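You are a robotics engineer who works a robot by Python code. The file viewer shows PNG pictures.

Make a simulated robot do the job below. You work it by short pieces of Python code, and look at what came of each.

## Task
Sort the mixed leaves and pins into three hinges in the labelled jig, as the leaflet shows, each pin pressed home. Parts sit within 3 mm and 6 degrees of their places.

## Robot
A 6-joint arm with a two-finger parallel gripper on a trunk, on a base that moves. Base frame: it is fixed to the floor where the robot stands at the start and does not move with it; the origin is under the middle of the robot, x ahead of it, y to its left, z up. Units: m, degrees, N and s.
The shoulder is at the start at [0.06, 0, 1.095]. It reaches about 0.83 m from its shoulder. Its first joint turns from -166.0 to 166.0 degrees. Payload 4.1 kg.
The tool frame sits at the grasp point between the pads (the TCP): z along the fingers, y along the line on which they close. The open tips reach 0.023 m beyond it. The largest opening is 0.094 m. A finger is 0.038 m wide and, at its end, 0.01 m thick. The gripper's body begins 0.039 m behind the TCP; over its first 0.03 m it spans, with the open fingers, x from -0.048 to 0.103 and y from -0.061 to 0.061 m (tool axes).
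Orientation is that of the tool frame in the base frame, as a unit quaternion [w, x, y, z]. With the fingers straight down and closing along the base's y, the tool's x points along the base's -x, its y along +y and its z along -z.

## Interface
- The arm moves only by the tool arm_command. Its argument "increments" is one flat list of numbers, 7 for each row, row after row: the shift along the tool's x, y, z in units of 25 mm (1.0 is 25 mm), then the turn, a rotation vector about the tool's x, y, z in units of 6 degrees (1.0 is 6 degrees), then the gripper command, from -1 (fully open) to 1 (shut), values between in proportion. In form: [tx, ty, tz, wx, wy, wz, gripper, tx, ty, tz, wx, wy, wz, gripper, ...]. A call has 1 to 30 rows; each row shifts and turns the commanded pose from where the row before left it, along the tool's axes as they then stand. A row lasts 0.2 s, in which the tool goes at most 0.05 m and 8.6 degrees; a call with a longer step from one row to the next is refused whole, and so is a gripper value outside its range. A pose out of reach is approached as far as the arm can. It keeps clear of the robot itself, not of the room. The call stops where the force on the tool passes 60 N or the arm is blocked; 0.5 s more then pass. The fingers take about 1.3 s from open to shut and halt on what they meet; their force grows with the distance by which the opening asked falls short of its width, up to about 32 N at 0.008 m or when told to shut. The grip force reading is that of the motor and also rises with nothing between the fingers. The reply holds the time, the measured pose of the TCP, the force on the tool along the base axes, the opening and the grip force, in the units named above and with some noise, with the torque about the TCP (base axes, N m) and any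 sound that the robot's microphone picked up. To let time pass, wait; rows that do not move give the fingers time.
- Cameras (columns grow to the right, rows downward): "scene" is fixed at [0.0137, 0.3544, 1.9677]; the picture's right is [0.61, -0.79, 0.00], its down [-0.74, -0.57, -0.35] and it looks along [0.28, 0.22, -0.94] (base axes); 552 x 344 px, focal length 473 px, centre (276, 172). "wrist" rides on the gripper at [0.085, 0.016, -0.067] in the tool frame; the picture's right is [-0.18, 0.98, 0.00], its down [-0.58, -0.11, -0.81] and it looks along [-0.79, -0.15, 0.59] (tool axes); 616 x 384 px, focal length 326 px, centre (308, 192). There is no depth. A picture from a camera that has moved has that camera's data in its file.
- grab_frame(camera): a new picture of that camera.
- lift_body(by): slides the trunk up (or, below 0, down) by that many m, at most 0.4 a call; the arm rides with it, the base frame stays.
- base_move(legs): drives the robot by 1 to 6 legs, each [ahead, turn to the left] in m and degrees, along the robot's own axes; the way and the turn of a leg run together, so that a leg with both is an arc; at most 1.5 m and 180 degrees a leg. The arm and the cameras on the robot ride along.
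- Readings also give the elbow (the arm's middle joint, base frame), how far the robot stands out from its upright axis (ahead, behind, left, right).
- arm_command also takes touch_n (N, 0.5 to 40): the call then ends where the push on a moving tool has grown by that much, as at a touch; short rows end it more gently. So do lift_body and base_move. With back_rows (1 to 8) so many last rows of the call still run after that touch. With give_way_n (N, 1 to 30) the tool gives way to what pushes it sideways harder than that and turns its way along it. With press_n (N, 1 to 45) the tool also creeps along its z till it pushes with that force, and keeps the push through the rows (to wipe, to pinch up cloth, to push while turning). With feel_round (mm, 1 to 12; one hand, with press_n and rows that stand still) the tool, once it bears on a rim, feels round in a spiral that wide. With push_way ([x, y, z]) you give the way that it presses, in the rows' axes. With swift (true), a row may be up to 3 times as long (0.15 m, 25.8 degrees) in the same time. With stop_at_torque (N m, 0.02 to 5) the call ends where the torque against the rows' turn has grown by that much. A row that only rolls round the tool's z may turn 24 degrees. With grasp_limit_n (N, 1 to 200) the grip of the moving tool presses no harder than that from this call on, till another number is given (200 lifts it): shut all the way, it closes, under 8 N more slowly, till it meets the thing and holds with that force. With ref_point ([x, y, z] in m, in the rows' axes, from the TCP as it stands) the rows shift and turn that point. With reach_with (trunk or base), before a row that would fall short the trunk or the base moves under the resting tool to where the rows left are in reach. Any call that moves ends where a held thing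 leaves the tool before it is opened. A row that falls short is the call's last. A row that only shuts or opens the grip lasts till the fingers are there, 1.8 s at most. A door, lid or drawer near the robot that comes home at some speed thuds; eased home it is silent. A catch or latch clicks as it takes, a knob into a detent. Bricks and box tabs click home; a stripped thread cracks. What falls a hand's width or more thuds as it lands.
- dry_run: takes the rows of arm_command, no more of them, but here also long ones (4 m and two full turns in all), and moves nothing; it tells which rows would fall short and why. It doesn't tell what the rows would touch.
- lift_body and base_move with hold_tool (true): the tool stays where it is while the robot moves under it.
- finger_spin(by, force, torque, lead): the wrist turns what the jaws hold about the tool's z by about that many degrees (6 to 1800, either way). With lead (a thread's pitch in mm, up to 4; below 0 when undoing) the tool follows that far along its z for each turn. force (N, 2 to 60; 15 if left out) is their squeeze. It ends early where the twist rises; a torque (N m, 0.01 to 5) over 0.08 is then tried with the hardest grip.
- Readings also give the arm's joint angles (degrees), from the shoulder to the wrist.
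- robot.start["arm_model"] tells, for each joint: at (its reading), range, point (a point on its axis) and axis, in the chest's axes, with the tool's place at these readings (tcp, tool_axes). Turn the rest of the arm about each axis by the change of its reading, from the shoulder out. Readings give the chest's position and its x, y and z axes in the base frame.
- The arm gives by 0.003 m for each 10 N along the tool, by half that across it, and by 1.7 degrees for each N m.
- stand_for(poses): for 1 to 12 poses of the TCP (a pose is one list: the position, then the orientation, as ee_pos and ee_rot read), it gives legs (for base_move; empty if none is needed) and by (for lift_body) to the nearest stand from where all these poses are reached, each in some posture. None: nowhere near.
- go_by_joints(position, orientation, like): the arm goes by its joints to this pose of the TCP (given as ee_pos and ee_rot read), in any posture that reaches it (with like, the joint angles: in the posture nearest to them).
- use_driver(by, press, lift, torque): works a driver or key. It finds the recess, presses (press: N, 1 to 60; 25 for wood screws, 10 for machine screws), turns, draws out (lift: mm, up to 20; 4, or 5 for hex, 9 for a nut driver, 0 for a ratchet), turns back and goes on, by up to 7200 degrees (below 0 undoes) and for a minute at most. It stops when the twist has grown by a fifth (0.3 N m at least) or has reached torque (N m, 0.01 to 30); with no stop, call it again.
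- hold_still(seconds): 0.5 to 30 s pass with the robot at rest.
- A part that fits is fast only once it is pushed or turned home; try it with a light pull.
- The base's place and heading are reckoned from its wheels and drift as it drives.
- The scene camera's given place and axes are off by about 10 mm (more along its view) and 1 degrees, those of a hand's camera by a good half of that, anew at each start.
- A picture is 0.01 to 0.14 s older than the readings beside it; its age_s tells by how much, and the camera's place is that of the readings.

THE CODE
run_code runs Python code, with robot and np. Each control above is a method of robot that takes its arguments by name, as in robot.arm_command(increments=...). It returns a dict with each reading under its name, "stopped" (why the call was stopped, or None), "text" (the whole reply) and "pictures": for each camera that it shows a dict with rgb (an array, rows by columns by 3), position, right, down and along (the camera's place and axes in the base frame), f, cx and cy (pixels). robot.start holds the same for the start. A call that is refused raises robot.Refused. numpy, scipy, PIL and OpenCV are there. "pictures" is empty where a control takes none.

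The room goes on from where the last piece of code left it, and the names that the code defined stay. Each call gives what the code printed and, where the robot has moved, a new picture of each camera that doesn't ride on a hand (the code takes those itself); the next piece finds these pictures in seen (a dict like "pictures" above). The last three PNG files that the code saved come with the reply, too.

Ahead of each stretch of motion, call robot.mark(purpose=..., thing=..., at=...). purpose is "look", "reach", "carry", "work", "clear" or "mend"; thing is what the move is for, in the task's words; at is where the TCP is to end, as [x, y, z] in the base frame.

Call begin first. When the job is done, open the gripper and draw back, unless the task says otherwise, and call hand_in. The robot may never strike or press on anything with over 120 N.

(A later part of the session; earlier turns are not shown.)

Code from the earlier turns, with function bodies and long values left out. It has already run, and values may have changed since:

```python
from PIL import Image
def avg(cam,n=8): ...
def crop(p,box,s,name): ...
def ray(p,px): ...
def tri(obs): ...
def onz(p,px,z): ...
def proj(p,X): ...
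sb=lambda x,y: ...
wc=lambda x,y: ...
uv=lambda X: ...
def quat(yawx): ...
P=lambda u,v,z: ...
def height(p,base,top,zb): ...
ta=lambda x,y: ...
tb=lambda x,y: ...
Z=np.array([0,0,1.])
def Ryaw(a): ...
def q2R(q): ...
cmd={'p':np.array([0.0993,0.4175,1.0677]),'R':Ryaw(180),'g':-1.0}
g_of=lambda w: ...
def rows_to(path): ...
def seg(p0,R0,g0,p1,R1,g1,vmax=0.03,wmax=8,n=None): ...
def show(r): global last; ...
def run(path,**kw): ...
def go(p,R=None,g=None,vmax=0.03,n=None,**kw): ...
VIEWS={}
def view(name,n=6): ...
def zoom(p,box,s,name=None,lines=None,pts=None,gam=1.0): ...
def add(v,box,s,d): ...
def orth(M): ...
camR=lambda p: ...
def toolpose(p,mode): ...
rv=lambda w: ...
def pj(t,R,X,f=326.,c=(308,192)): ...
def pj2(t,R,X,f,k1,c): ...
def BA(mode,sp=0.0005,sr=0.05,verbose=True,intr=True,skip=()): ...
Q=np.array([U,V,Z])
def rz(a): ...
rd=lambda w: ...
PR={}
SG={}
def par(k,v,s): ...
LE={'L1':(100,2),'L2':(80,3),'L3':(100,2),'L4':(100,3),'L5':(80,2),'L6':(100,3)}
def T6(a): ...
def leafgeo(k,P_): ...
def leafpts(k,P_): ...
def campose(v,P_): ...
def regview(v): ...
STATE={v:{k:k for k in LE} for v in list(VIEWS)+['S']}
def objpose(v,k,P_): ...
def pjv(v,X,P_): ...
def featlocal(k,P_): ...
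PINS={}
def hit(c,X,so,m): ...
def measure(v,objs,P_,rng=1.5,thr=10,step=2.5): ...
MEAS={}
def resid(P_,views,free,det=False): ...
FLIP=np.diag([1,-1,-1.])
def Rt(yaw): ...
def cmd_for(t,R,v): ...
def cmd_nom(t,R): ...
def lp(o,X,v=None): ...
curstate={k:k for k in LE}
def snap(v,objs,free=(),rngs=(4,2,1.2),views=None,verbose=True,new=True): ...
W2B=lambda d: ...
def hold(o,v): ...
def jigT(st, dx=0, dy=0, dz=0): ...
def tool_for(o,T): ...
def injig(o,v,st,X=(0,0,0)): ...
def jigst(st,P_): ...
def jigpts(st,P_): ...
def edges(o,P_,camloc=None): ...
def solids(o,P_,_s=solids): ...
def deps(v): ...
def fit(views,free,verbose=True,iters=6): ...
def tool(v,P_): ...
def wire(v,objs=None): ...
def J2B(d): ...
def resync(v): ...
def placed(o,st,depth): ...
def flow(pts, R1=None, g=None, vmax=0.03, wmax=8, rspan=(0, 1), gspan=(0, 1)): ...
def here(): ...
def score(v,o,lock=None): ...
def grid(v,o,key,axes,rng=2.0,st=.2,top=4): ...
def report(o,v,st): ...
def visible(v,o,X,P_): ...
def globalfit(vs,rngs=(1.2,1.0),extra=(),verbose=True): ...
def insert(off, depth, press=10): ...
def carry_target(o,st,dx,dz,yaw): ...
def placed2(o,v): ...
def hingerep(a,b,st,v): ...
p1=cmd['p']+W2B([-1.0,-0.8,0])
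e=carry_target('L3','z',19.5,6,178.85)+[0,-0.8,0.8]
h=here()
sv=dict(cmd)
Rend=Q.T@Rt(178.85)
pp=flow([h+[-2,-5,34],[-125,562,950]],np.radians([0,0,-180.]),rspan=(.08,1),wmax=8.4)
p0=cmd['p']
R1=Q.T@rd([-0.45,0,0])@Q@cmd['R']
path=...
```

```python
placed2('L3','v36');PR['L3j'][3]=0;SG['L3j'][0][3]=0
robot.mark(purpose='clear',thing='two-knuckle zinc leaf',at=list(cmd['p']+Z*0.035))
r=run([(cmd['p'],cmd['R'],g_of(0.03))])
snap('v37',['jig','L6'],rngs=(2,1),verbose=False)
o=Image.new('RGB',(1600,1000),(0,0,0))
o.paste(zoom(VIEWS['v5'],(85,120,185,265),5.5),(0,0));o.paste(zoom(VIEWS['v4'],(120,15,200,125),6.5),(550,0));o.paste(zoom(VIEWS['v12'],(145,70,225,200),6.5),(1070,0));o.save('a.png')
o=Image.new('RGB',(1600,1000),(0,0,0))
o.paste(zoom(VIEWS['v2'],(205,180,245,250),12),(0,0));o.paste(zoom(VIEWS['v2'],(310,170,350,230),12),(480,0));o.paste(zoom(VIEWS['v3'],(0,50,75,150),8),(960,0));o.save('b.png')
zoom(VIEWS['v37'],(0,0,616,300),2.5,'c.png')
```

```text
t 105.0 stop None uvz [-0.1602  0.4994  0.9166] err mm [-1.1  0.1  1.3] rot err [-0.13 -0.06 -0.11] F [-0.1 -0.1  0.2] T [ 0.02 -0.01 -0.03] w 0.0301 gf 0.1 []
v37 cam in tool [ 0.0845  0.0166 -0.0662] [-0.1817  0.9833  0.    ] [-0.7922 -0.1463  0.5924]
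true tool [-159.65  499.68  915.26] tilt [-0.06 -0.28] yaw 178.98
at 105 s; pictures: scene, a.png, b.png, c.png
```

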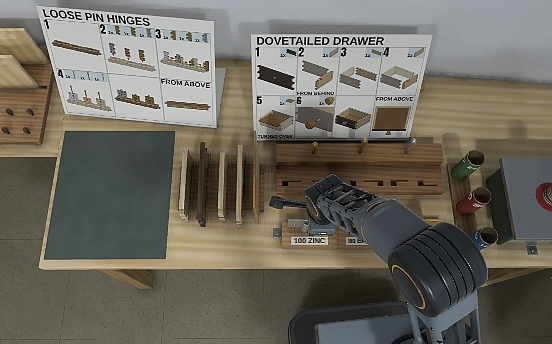

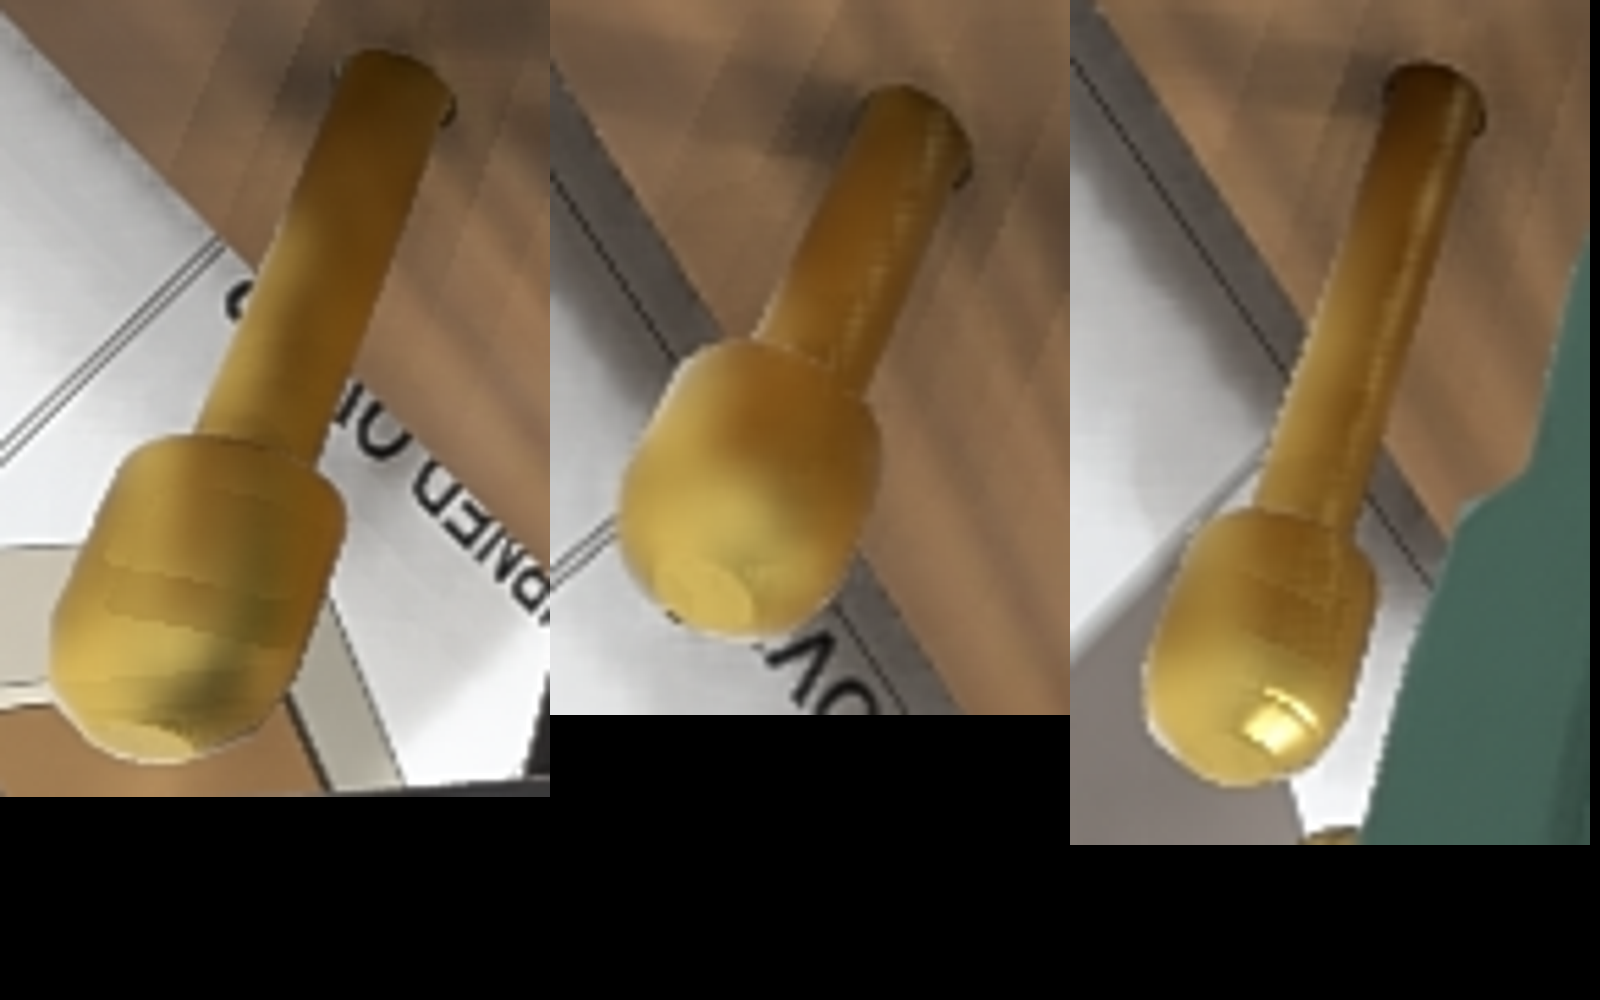

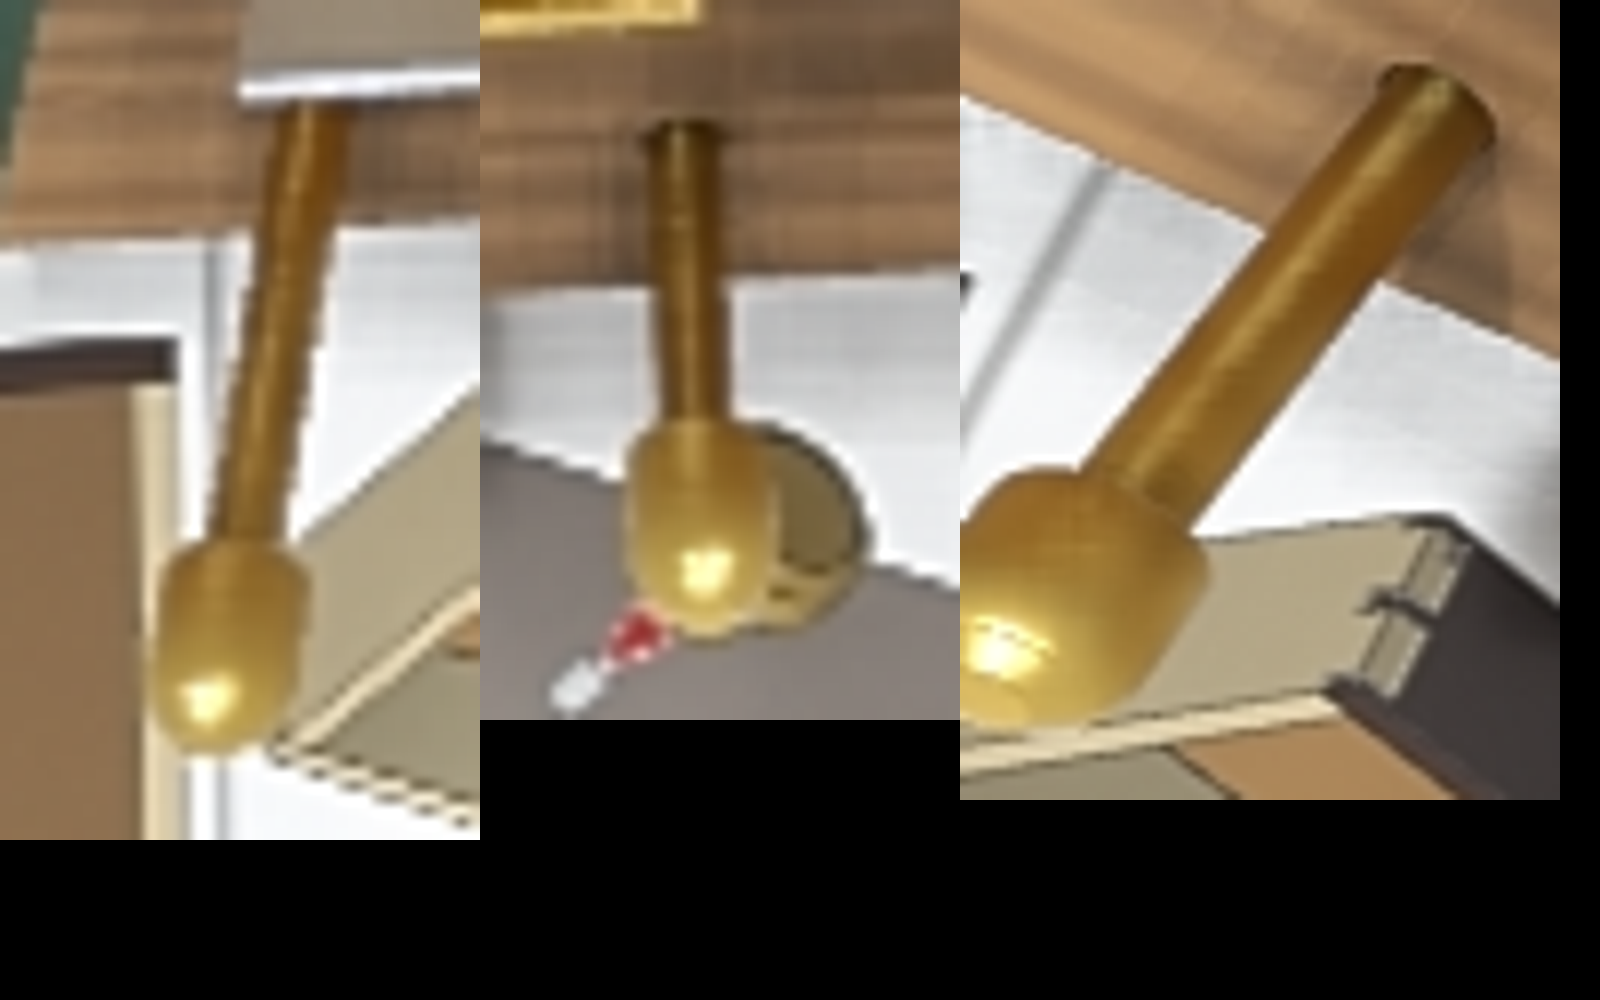

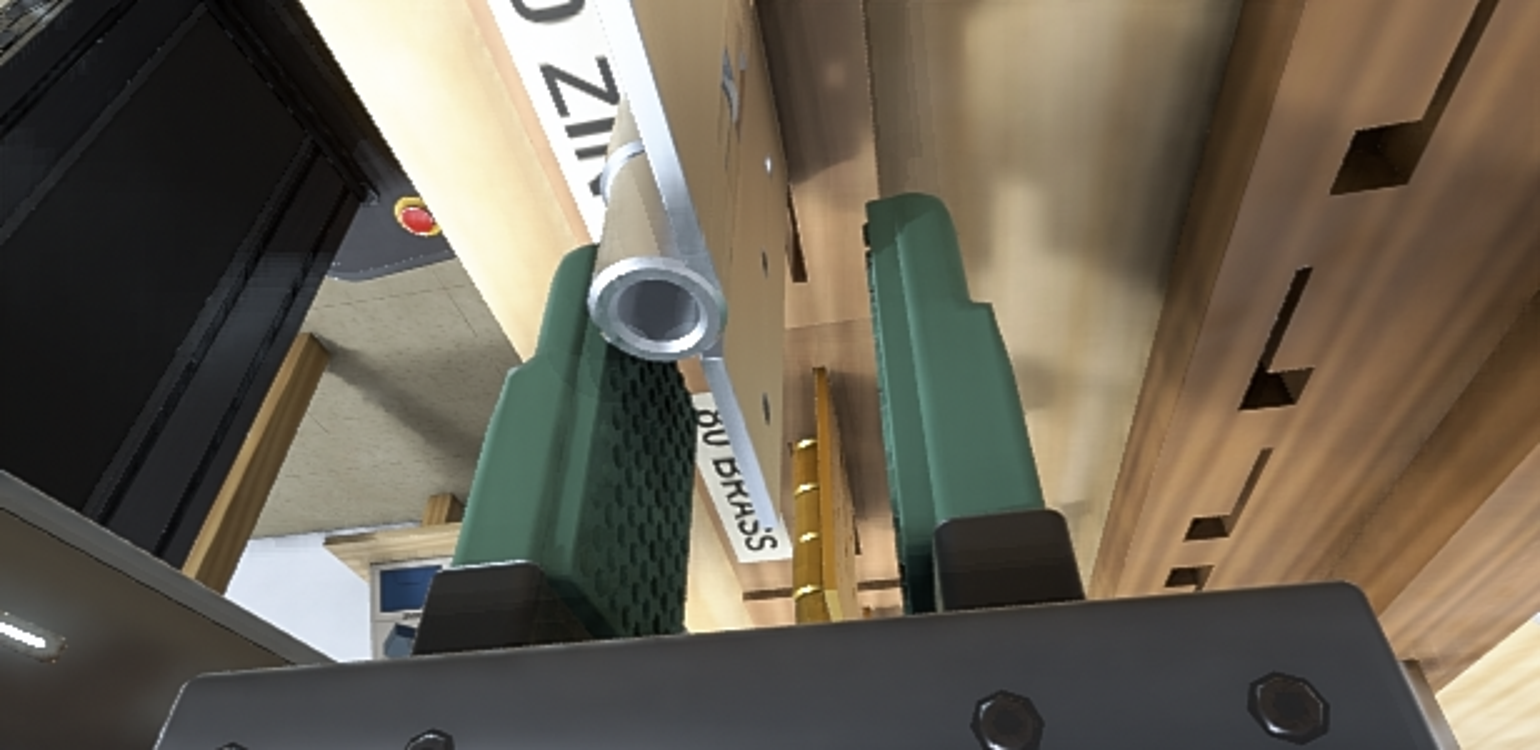

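```python
PINS.update(p80=80,p100=100,pz=100)
par('pd',[3.9,7,10,16,3,-2],[.5,1,3,3,1,.01])
def pinpts(o,P_): return {'top':[0,0,P_['pd'][3]],'tip':[0,0,-(PINS[o]+P_['pd'][5])]}
def pinedges(o,P_,cl):
    rs,rh,hc,ht,rt,dl=P_['pd'];L=PINS[o]+dl;dd=np.hypot(*cl[:2]);a0=np.arctan2(cl[1],cl[0]);E=[]
    for r,z0,z1 in((rs,-L+8,-.5),(rh,1,hc-.5)):
        da=np.arccos(min(1,r/dd))
        for a in(a0-da,a0+da):E.append(((r*np.cos(a),r*np.sin(a),z0),(r*np.cos(a),r*np.sin(a),z1)))
    for r,z,a1,a2,n in((rh,0,-70,70,4),(rt,ht,90,270,3)):
        an=a0+np.radians(np.linspace(a1,a2,n+1));r=r*(1+(an[1]-an[0])**2/12);C=np.c_[r*np.cos(an),r*np.sin(an),z+0*an];E+=[(C[i],C[i+1]) for i in range(n)]
    return E
def pinsolids(o,P_):
    rs,rh,hc,ht,rt,dl=P_['pd'];return [('c',rs,-PINS[o]-dl,0),('c',rh,0,hc),('c',rt,hc,ht)]
_vis=visible
def visible(v,o,X,P_):
    return _vis(v,o,X,P_)&~hit(campose(v,P_)[0],X,('b',np.array([-255,672,790.]),np.array([170,720,861.5])),.7)
for o,(u,v,z) in dict(p80=(-156.5,695,902),p100=(-37,692.5,922),pz=(82,690,922)).items(): par(o,[u,v,z,0,0,0],[4,4,4,1.5,1.5,.01])
for v in STATE: STATE[v].update({o:o for o in PINS})
curstate.update({o:o for o in PINS})
add('v5',(85,120),5.5,dict(p80_top=(148,742)));add('v4',(120,15),6.5,dict(p80_top=(153,595)));add('v2',(310,170),12,dict(p80_top=(225,622)))
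add('v12',(145,70),6.5,dict(p100_top=(158,762)));add('v2',(205,180),12,dict(p100_top=(203,742)));add('v3',(0,50),8,dict(p100_top=(28,705)))
add('S',(265,130),8,dict(p80_top=(400,110),p100_top=(801,83),pz_top=(1195,78)))
PV=['v1','v2','v3','v4','v5','v12','v13','v14','v15','v20','v21','v27','v32','v34']
fit(['v2','v3','v4','v5','v12','S'],['pd']+list(PINS),False)
print({k:PR[k].round(2) for k in ['pd']+list(PINS)})
PR['pz'][:3]=2*PR['p100'][:3]-PR['p80'][:3];PR['pz'][2]=PR['p100'][2]
for rg in(5,3,2,1.2):
    for v in PV: MEAS[v].update(measure(v,list(PINS),PR,rng=rg if v not in('v1','v2') else min(rg,2),thr=6))
    fit(PV+['S'],['pd']+list(PINS),False)
print({k:PR[k].round(2) for k in ['pd']+list(PINS)})
o=Image.new('RGB',(1600,1000),(0,0,0))
o.paste(zoom(VIEWS['v5'],(85,120,185,265),5.5,lines=wire('v5',PINS)),(0,0));o.paste(zoom(VIEWS['v27'],(30,100,170,310),3.7,lines=wire('v27',PINS)),(550,0));o.paste(zoom(VIEWS['v12'],(145,70,225,200),6.5,lines=wire('v12',PINS)),(1070,0));o.save('a.png')
```

```text
{'pd': array([ 3.9,  7. , 10. , 14.3,  3. , -2. ]), 'p80': array([-156.94,  693.72,  900.47,    0.05,   -0.02,    0.  ]), 'p100': array([-37.36, 691.33, 920.37,   0.04,  -0.01,   0.  ]), 'pz': array([ 83.08, 689.48, 922.13,   0.02,   0.04,   0.  ])}
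{'pd': array([ 3.94,  7.14, 10.  , 17.96,  3.49, -2.  ]), 'p80': array([-156.97,  693.77,  896.77,    0.07,    0.02,   -0.  ]), 'p100': array([-36.88, 691.15, 916.78,  -0.09,  -0.13,  -0.  ]), 'pz': array([ 83.24, 688.11, 921.34,  -0.53,  -0.38,  -0.  ])}
at 105 s; pictures: a.png
```

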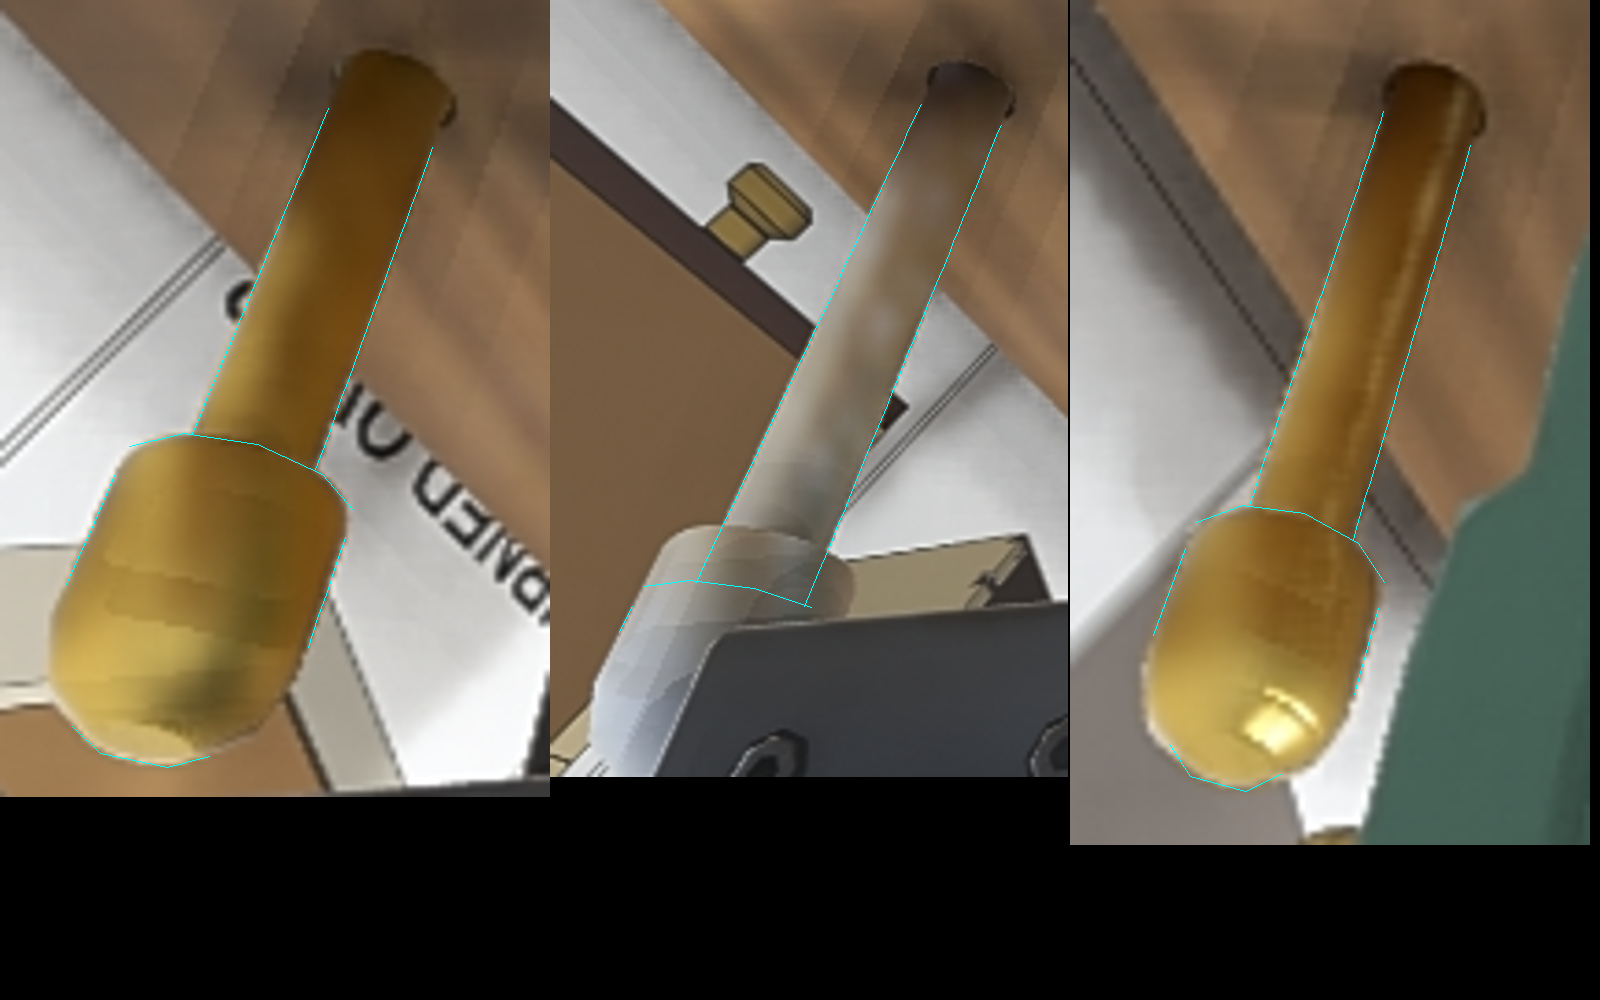

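```python
for o in PINS: SG[o][0][2]=896.8 if o=='p80' else 916.8;SG[o][1][2:5]=[.3,.5,.5]
PR['pz'][2]=916.8;PR['pd'][2]=11.5;PR['pd'][5]=-1.5;SG['pd'][0][:]=PR['pd'];SG['pd'][1][:]=[.05,.05,.01,.2,.1,.01]
for rg in(2,1.2):
    for v in PV: MEAS[v].update(measure(v,list(PINS),PR,rng=rg,thr=6))
    fit(PV+['S'],list(PINS),False)
print({k:PR[k].round(2) for k in list(PINS)})
YL=178.85
def pin_grip(o): return lp(o,[0,0,0])+Rt(YL)@np.array([7,0,-25.])
g=pin_grip('p80');h=here();print(g,h)
robot.mark(purpose='reach',thing='short brass pin',at=list(W2B(g)))
path=flow([h+[0,0,28],h+[0,25,42],g+[0,-35,36],g+[0,0,26],g+[0,0,10],g],Q.T@Rt(YL),g_of(0.032),rspan=(.15,.7),gspan=(.2,.7),vmax=0.024)
print(np.array([Q@p[0]*1000 for p in path]).round(0).tolist())
r=run(path)
snap('v38',['jig','L2','L5','p100','pz'],rngs=(3,2,1))
snap('v38',['jig','L2','L5','p100','pz','p80'],rngs=(3,2,1),new=False)
print(pin_grip('p80'))
zoom(VIEWS['v38'],(0,0,616,300),2.5,'a.png',lines=wire('v38'))
```

```text
{'p80': array([-156.98,  693.77,  896.77,    0.07,    0.  ,   -0.  ]), 'p100': array([-36.87, 691.14, 916.8 ,  -0.06,  -0.1 ,  -0.  ]), 'pz': array([ 83.42, 687.9 , 916.67,  -0.11,  -0.01,   0.  ])}
[-163.97360663  693.91255514  921.76647663] [-159.09779723  499.2891278   915.32913627]
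[[-159.0, 499.0, 929.0], [-159.0, 502.0, 948.0], [-159.0, 525.0, 957.0], [-160.0, 547.0, 957.0], [-161.0, 570.0, 958.0], [-162.0, 594.0, 958.0], [-163.0, 617.0, 958.0], [-164.0, 641.0, 958.0], [-164.0, 664.0, 958.0], [-164.0, 690.0, 952.0], [-164.0, 694.0, 933.0], [-164.0, 694.0, 922.0]]
t 107.8 stop None uvz [-0.1648  0.6936  0.9215] err mm [-0.8 -0.3 -0.3] rot err [-0.1   0.21  0.13] F [-0.6  0.1 -0.5] T [-0.02  0.    0.03] w 0.0321 gf 0.0 []
v38 cam in tool [ 0.0854  0.0173 -0.0657] [-0.1845  0.9828  0.0005] [-0.7927 -0.1491  0.5911]
{'v38:jig': (219, 0.25), 'v38:L2': (63, 0.4), 'v38:L5': (29, 0.93), 'v38:p100': (20, 0.65)}
v38 [ 0.8   1.19  0.23  0.02 -0.01  0.03] +- [0.16 0.12 0.17 0.04 0.03 0.04]
true tool [-163.8   695.28  921.27] tilt [-0.08  0.12] yaw 178.93
{'v38:jig': (218, 0.26), 'v38:L2': (62, 0.36), 'v38:L5': (31, 0.88), 'v38:p100': (20, 0.74), 'v38:p80': (45, 0.55)}
v38 [ 0.6   1.24  0.06 -0.03 -0.02  0.07] +- [0.12 0.04 0.11 0.03 0.03 0.02]
true tool [-164.01  695.34  921.1 ] tilt [-0.13  0.11] yaw 178.96
[-163.97360663  693.91255514  921.76647663]
at 108 s; pictures: scene, a.png
```

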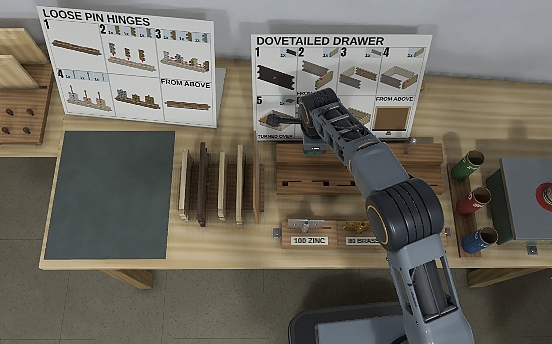

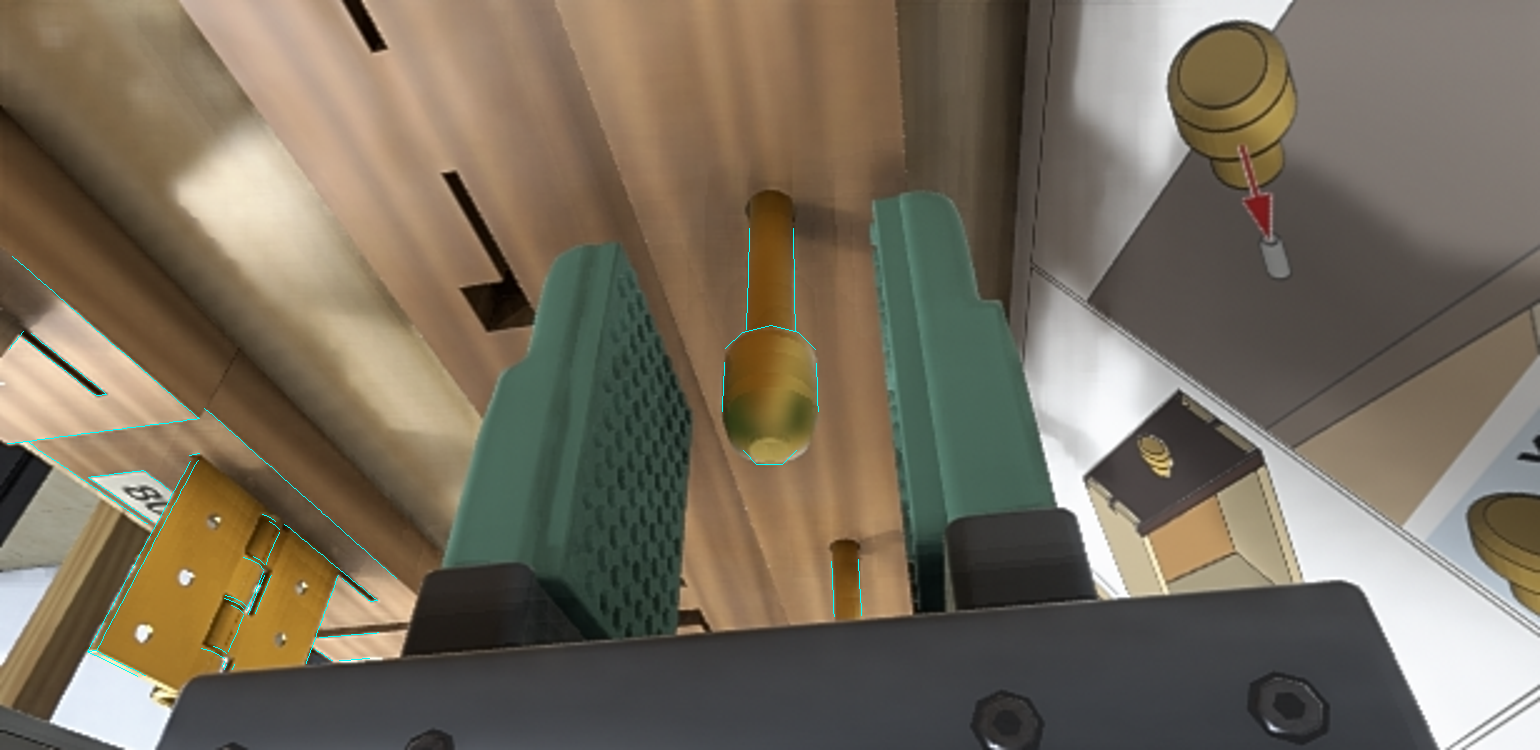

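```python
p1=cmd['p']+W2B([0,-1.2,0.7])
r=run([(p1,cmd['R'],g_of(0.022)),(p1,cmd['R'],1.0)])
snap('v39',['jig','L2','p100'],rngs=(3,2,1),verbose=False)
def holdpin(o,v):
    t,R=tool(v,PR);R=R@FLIP;a,A=T6(PR[o]);x=R.T@(a-t);ax=R.T@A[:,2]
    print('in hand from rack',x.round(2),np.degrees([-ax[1],ax[0]]).round(2))
    par('h'+o,[x[0],0,x[2],0,np.degrees(ax[0]),0],[.5,.3,.4,.5,.5,.01]);curstate[o]='h'+o
holdpin('p80','v39')
def bore(o): return lp(o+'j',[0,0,0]) if False else T6(PR[o+'j'])[0]+T6(PR[o+'j'])[1]@np.array([0,0,LE[o][0]])
def pin_target(o,leaf,dz):
    a,A=T6(PR['h'+o]);tip=a+A@np.array(pinpts(o,PR)['tip']);return bore(leaf)+[0,0,dz]-rz(YL)@tip
e=pin_target('p80','L2',8);print(e)
robot.mark(purpose='carry',thing='short brass pin',at=list(W2B(e-[0,0,86])))
h=here()
path=flow([h+[0,0,25],h+[0,0,50],h+[14,-26,76],e+[-16,30,4],e],Q.T@Rt(YL),rspan=(.3,.8),vmax=0.024);path.append(path[-1])
print(np.array([Q@p[0]*1000 for p in path]).round(0).tolist())
r=run(path)
snap('v40',['jig','L4','L1'],rngs=(3,2,1))
zoom(VIEWS['v40'],(0,0,616,300),2.5,'a.png',lines=wire('v40'))
zoom(VIEWS['v40'],(250,0,370,200),6,'b.png',lines=wire('v40'))
zoom(VIEWS['v40'],(270,0,350,90),12,'c.png')
```

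```text
t 108.7 stop None uvz [-0.1653  0.6939  0.9234] err mm [-1.3  1.2  0.9] rot err [0.   0.26 0.13] F [-0.  -1.   0.9] T [ 0.04 -0.02  0.  ] w 0.013 gf 31.8 []
v39 cam in tool [ 0.083   0.0152 -0.0667] [-0.1853  0.9827 -0.001 ] [-0.7936 -0.1489  0.5901]
true tool [-162.96  694.2   922.85] tilt [0.08 0.11] yaw 178.88
in hand from rack [ -6.04   0.34 -26.07] [0.01 0.1 ]
[ -59.56578042  491.65353412 1010.91513555]
[[-164.0, 693.0, 934.0], [-164.0, 693.0, 959.0], [-162.0, 690.0, 981.0], [-152.0, 671.0, 997.0], [-143.0, 653.0, 1002.0], [-132.0, 633.0, 1006.0], [-121.0, 611.0, 1009.0], [-110.0, 589.0, 1012.0], [-99.0, 567.0, 1013.0], [-88.0, 545.0, 1015.0], [-76.0, 523.0, 1015.0], [-65.0, 502.0, 1013.0], [-60.0, 492.0, 1011.0], [-60.0, 492.0, 1011.0]]
t 112.0 stop None uvz [-0.0587  0.4922  1.0119] err mm [0.9 0.6 1. ] rot err [0.   0.26 0.13] F [ 0.   0.2 -0.3] T [0.01 0.   0.01] w 0.0129 gf 32.0 []
v40 cam in tool [ 0.0859  0.0164 -0.0681] [-0.183   0.9832 -0.0002] [-0.7935 -0.1476  0.5903]
{'v40:jig': (161, 0.34)}
v40 [ 0.17  0.14  0.02 -0.   -0.01 -0.01] +- [0.23 0.16 0.24 0.05 0.05 0.04]
true tool [ -59.05  492.32 1011.87] tilt [0.02 0.1 ] yaw 178.98
at 112 s; pictures: scene, a.png, b.png, c.png
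```

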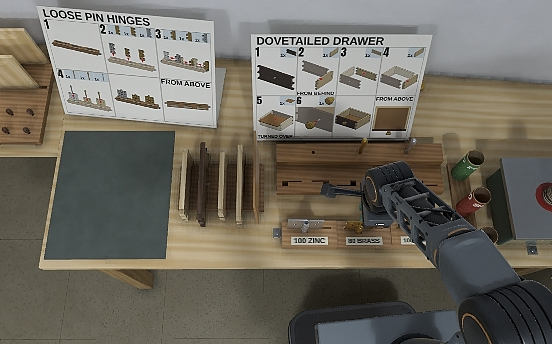

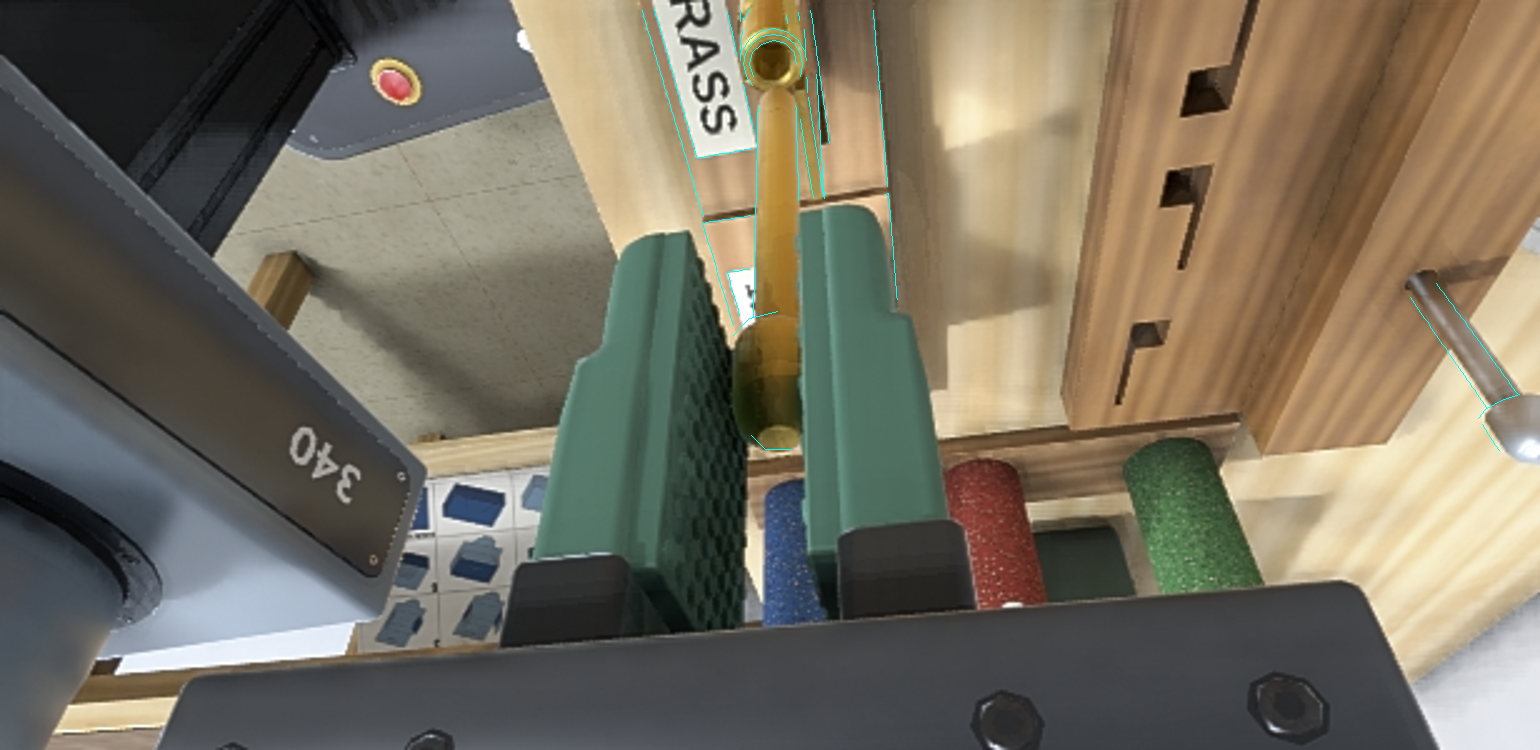

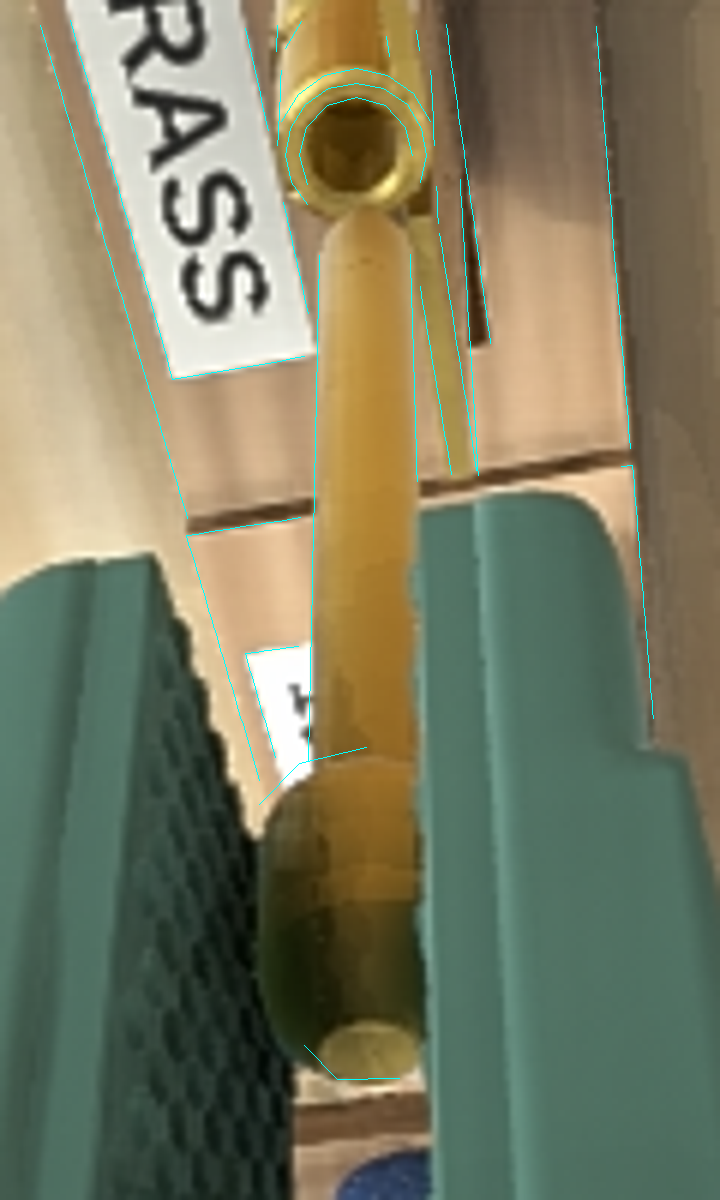

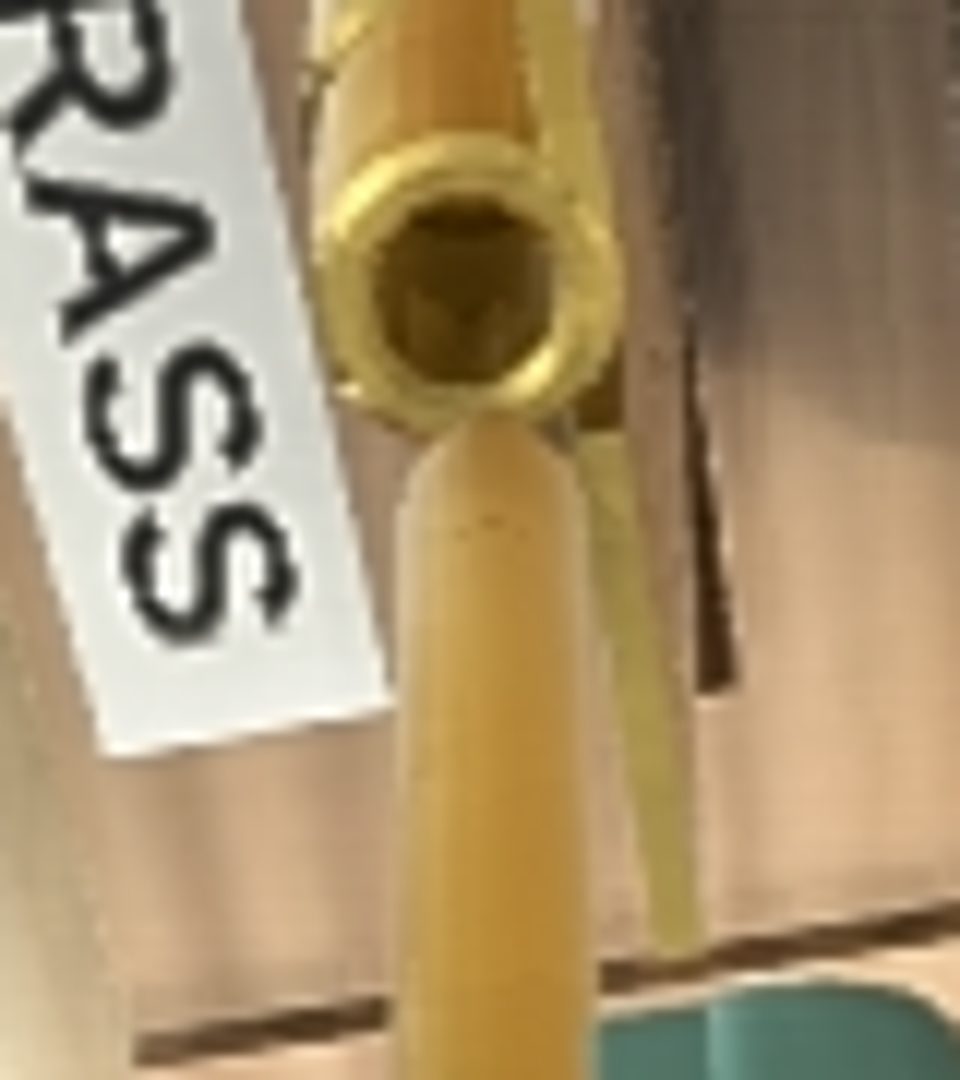

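```python
def pinrep(o,leaf,v):
    t,R=jigT('b80');b=bore(leaf)
    tip=R.T@(lp(o,pinpts(o,PR)['tip'],v)-b);hd=R.T@(lp(o,[0,0,0],v)-b);print('tip from bore',tip.round(2),'head underside',hd.round(2));return tip,hd
snap('v40',['jig','L2','L5','p80','pz'],free=['hp80','L2j','L5j'],rngs=(2,1.2,1),new=False,views=['v40','v38','v31'])
pinrep('p80','L2','v40');hingerep('L2','L5','b80','v40')
tp=lp('p80',pinpts('p80',PR)['tip'],'v40');print((pjv('v40',tp,PR)-[270,0])*12)
zoom(VIEWS['v40'],(270,0,350,90),12,'c.png',lines=wire('v40'),pts=pjv('v40',tp,PR))
```

```text
{'v40:jig': (153, 0.4), 'v40:L2': (30, 0.37), 'v40:L5': (43, 0.48), 'v40:p80': (55, 0.74), 'v40:pz': (40, 0.24), 'v38:jig': (218, 0.26), 'v38:L2': (62, 0.41), 'v38:L5': (31, 0.32), 'v38:p100': (20, 0.74), 'v38:p80': (45, 0.55), 'v31:jig': (186, 0.5), 'v31:L3': (91, 0.27)}
v40 [ 0.89  0.05 -0.66  0.03  0.02 -0.15] +- [0.15 0.14 0.18 0.04 0.04 0.03]
hp80 [ -6.65  -0.07 -25.88   0.46   0.35  -0.  ] +- [0.28 0.1  0.28 0.12 0.45 0.01]
L2j [-52.78 491.29 818.37   0.02  -0.41  -0.83] +- [0.23 0.27 0.15 0.21 0.17 0.26]
L5j [-53.26 491.09 818.37   0.45  -0.02  -1.28] +- [0.19 0.25 0.17 0.16 0.14 0.23]
true tool [ -58.33  492.23 1011.19] tilt [0.06 0.13] yaw 178.84
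tip from bore [1.9  0.41 8.43] head underside [ 1.6   0.97 86.93]
L2 [[0.23, -0.04], [-0.06, -0.06], [-0.34, -0.08]] z -15.01
L5 [[-0.24, -0.25], [-0.25, -0.57], [-0.26, -0.88]] z -15.01
[[481.03299233 441.95072512]]
Traceback (most recent call last):
  File "code62", line 8, in <module>
    zoom(VIEWS['v40'],(270,0,350,90),12,'c.png',lines=wire('v40'),pts=pjv('v40',tp,PR))
    ~~~~^^^^^^^^^^^^^^^^^^^^^^^^^^^^^^^^^^^^^^^^^^^^^^^^^^^^^^^^^^^^^^^^^^^^^^^^^^^^^^^
  File "code12", line 11, in zoom
    for q in (pts or []):
              ^^^^^^^^^
ValueError: The truth value of an array with more than one element is ambiguous. Use a.any() or a.all()
at 112 s; pictures: none, as the robot has not moved
```

```python
p1=cmd['p']+J2B([-1.5,-0.7,-3]);R0=cmd['R'];ptop=p1-Z*0.0055
path=[(p1,R0,1.)]+seg(p1,R0,1.,ptop-Z*0.081,R0,1.,vmax=0.005)
r=run(path,touch_n=8);print(r['text'])
cmd['p']=np.r_[p1[:2],r['ee_pos'][2]]
snap('v41',['jig','L4','L1','pz'],rngs=(3,2,1))
pinrep('p80','L2','v41')
zoom(VIEWS['v41'],(0,0,616,300),2.5,'a.png',lines=wire('v41'))
zoom(VIEWS['v41'],(250,20,370,220),6,'b.png')
```

```text
t 115.0 stop stopped in row 13: the force on the tool changed by as much as was asked; the commanded pose now lies on the row's line, as far along as the tool got uvz [-0.0602  0.4905  0.9627] err mm [ 0.9 -0.5 41.3] rot err [-0.1   0.21  0.13] F [-0.9  0.2 -1.9] T [-0.06  0.01  0.01] w 0.0129 gf 31.7 []
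time: 115.0
ee_pos: [0.3517, 0.3471, 0.9627]
ee_rot: [-0.002, 0.449, 0.893, 0.0]
force: [-0.4, 0.8, -1.9]
torque: [-0.03, 0.05, 0.01]
width: 0.0129
grasp_force: 31.7
joint angles: [-10.9, 13.9, 0.0, 130.1, 0.3, 36.1, 106.0]
elbow: [0.2114, 0.1675, 1.3895]
joints allow a turn about the tool's z of: [60.0, -280.0]
trunk travel left (down, up): [-0.525, 0.065]
robot x, y, heading: [0.102, 0.0384, 42.1]
stands out: [0.442, 0.263, 0.293, 0.268]
chest position: [0.1043, 0.0392, 1.0938]
chest axes: [[0.7446, 0.6675, -0.0002], [-0.6675, 0.7446, -0.0001], [0.0001, 0.0002, 1.0]]
stopped in row 13: the force on the tool changed by as much as was asked; the commanded pose now lies on the row's line, as far along as the tool got
v41 cam in tool [ 0.0855  0.0154 -0.0649] [-0.186   0.9825 -0.0002] [-0.7923 -0.1499  0.5914]
{'v41:jig': (207, 0.5), 'v41:pz': (9, 0.96)}
v41 [ 0.43  1.26 -0.8   0.03  0.04  0.04] +- [0.13 0.11 0.14 0.05 0.04 0.02]
true tool [-60.2  491.63 961.07] tilt [-0.03  0.17] yaw 178.85
tip from bore [ -0.04  -0.39 -41.69] head underside [-0.28  0.29 36.81]
at 115 s; pictures: scene, a.png, b.png
```

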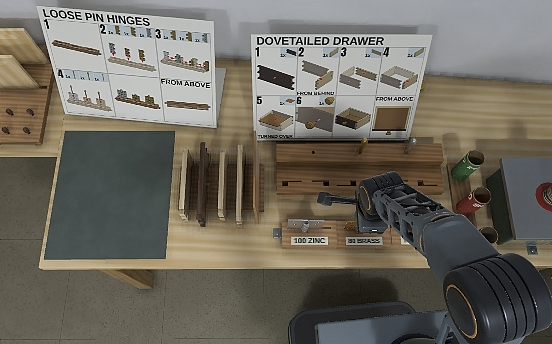

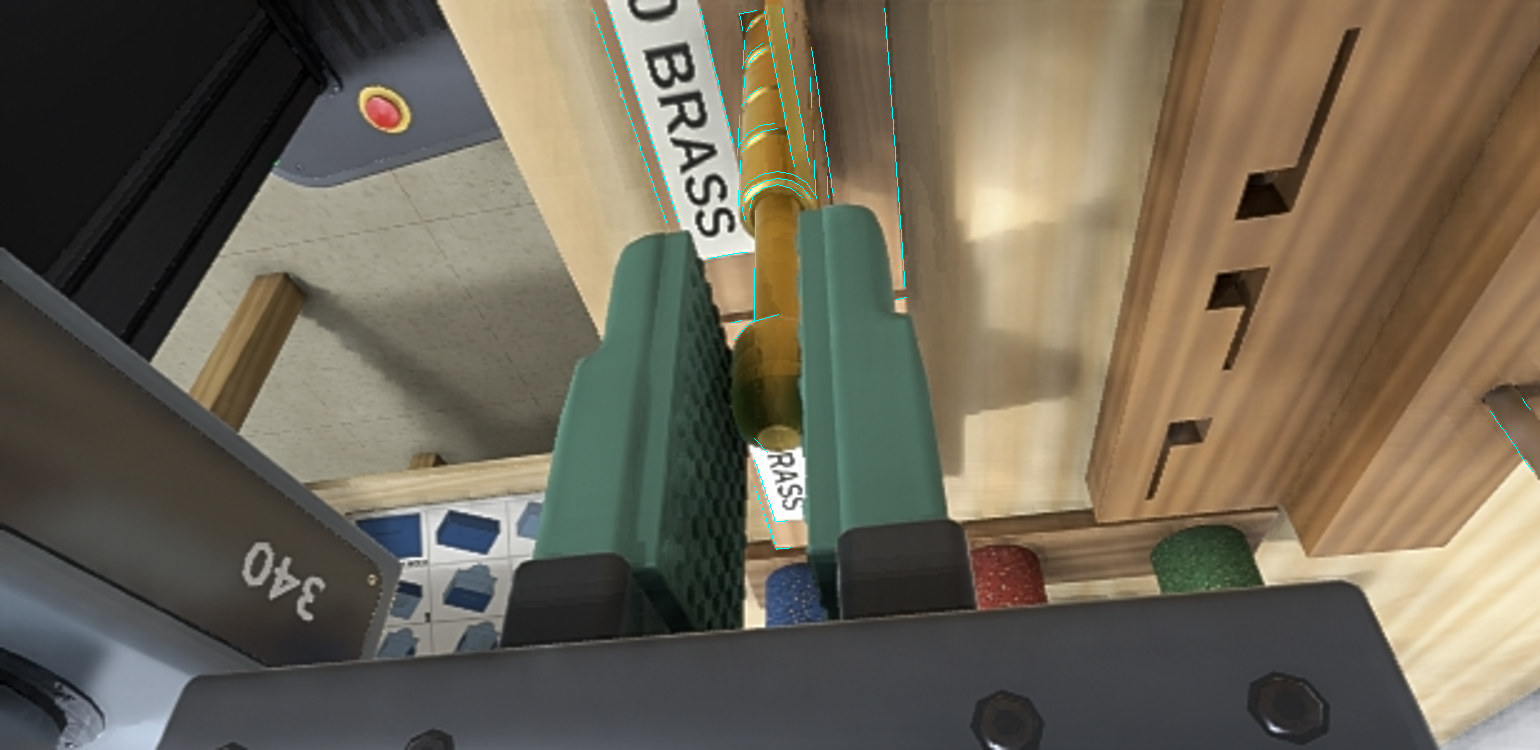

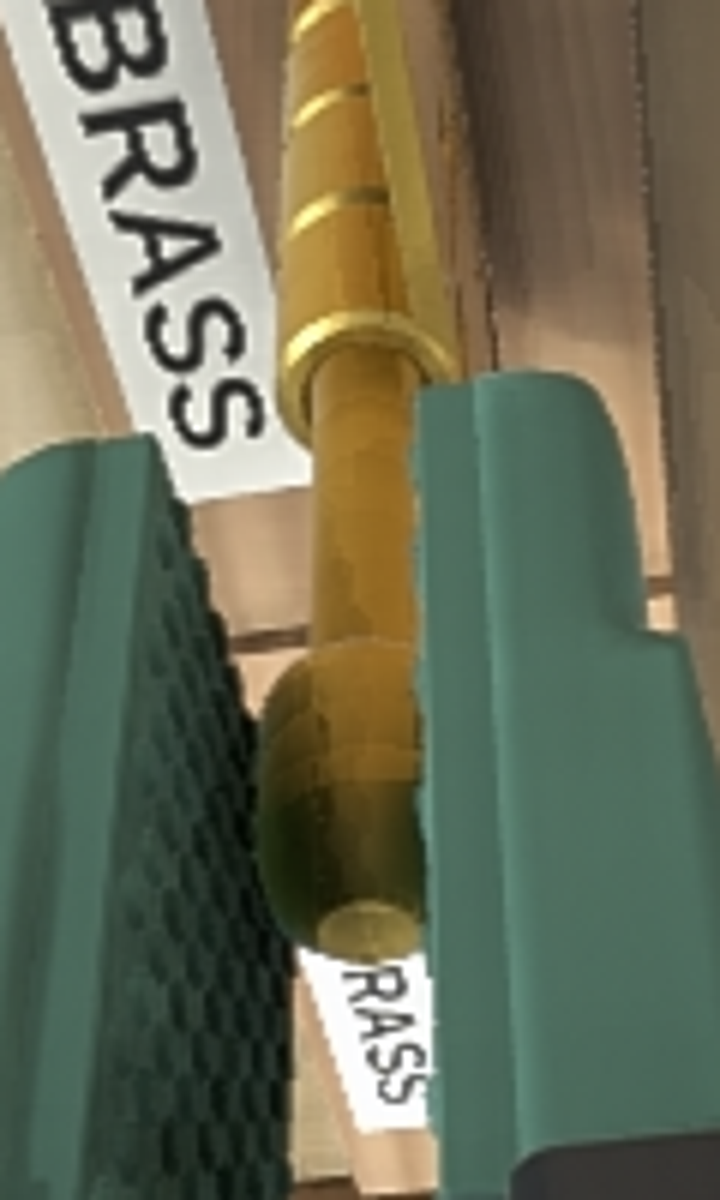

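```python
robot.mark(purpose='work',thing='press the short brass pin home',at=list(cmd['p']-Z*0.037))
p1=cmd['p'].copy()
r=run(seg(p1,R0,1.,p1-Z*0.033,R0,1.,vmax=0.004),touch_n=18);print(r['text'])
if r['stopped']:cmd['p']=np.r_[p1[:2],r['ee_pos'][2]]
snap('v42',['jig','L4','L1','pz'],rngs=(3,2,1))
pinrep('p80','L2','v42')
zoom(VIEWS['v42'],(250,20,370,220),6,'b.png')
```

```text
t 117.2 stop None uvz [-0.063   0.4917  0.9322] err mm [-1.9  0.7  2.5] rot err [-0.05  0.1   0.13] F [ 0.2 -0.9  7.6] T [-0.08 -0.05 -0.06] w 0.0129 gf 31.9 []
time: 117.2
ee_pos: [0.3509, 0.3501, 0.9322]
ee_rot: [-0.001, 0.449, 0.893, 0.0]
force: [-0.6, -0.7, 7.6]
torque: [-0.09, 0.03, -0.06]
width: 0.0129
grasp_force: 31.9
joint angles: [-11.0, 18.7, 0.0, 130.4, 0.2, 30.9, 106.1]
elbow: [0.2271, 0.186, 1.3794]
joints allow a turn about the tool's z of: [60.0, -280.0]
trunk travel left (down, up): [-0.525, 0.065]
robot x, y, heading: [0.102, 0.0384, 42.1]
stands out: [0.442, 0.263, 0.293, 0.268]
chest position: [0.104, 0.0388, 1.0939]
chest axes: [[0.7446, 0.6675, 0.0003], [-0.6675, 0.7446, 0.0], [-0.0003, -0.0002, 1.0]]
v42 cam in tool [ 0.0835  0.0155 -0.067 ] [-0.1841  0.9828 -0.0014] [-0.793  -0.1477  0.591 ]
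{'v42:jig': (185, 0.49)}
v42 [ 0.12  0.49  0.34 -0.03 -0.03  0.03] +- [0.19 0.09 0.11 0.05 0.04 0.03]
true tool [-61.7  491.77 931.57] tilt [ 0.02 -0.04] yaw 178.95
tip from bore [ -1.16  -0.16 -71.16] head underside [-1.69  0.44  7.34]
at 117 s; pictures: scene, b.png
```

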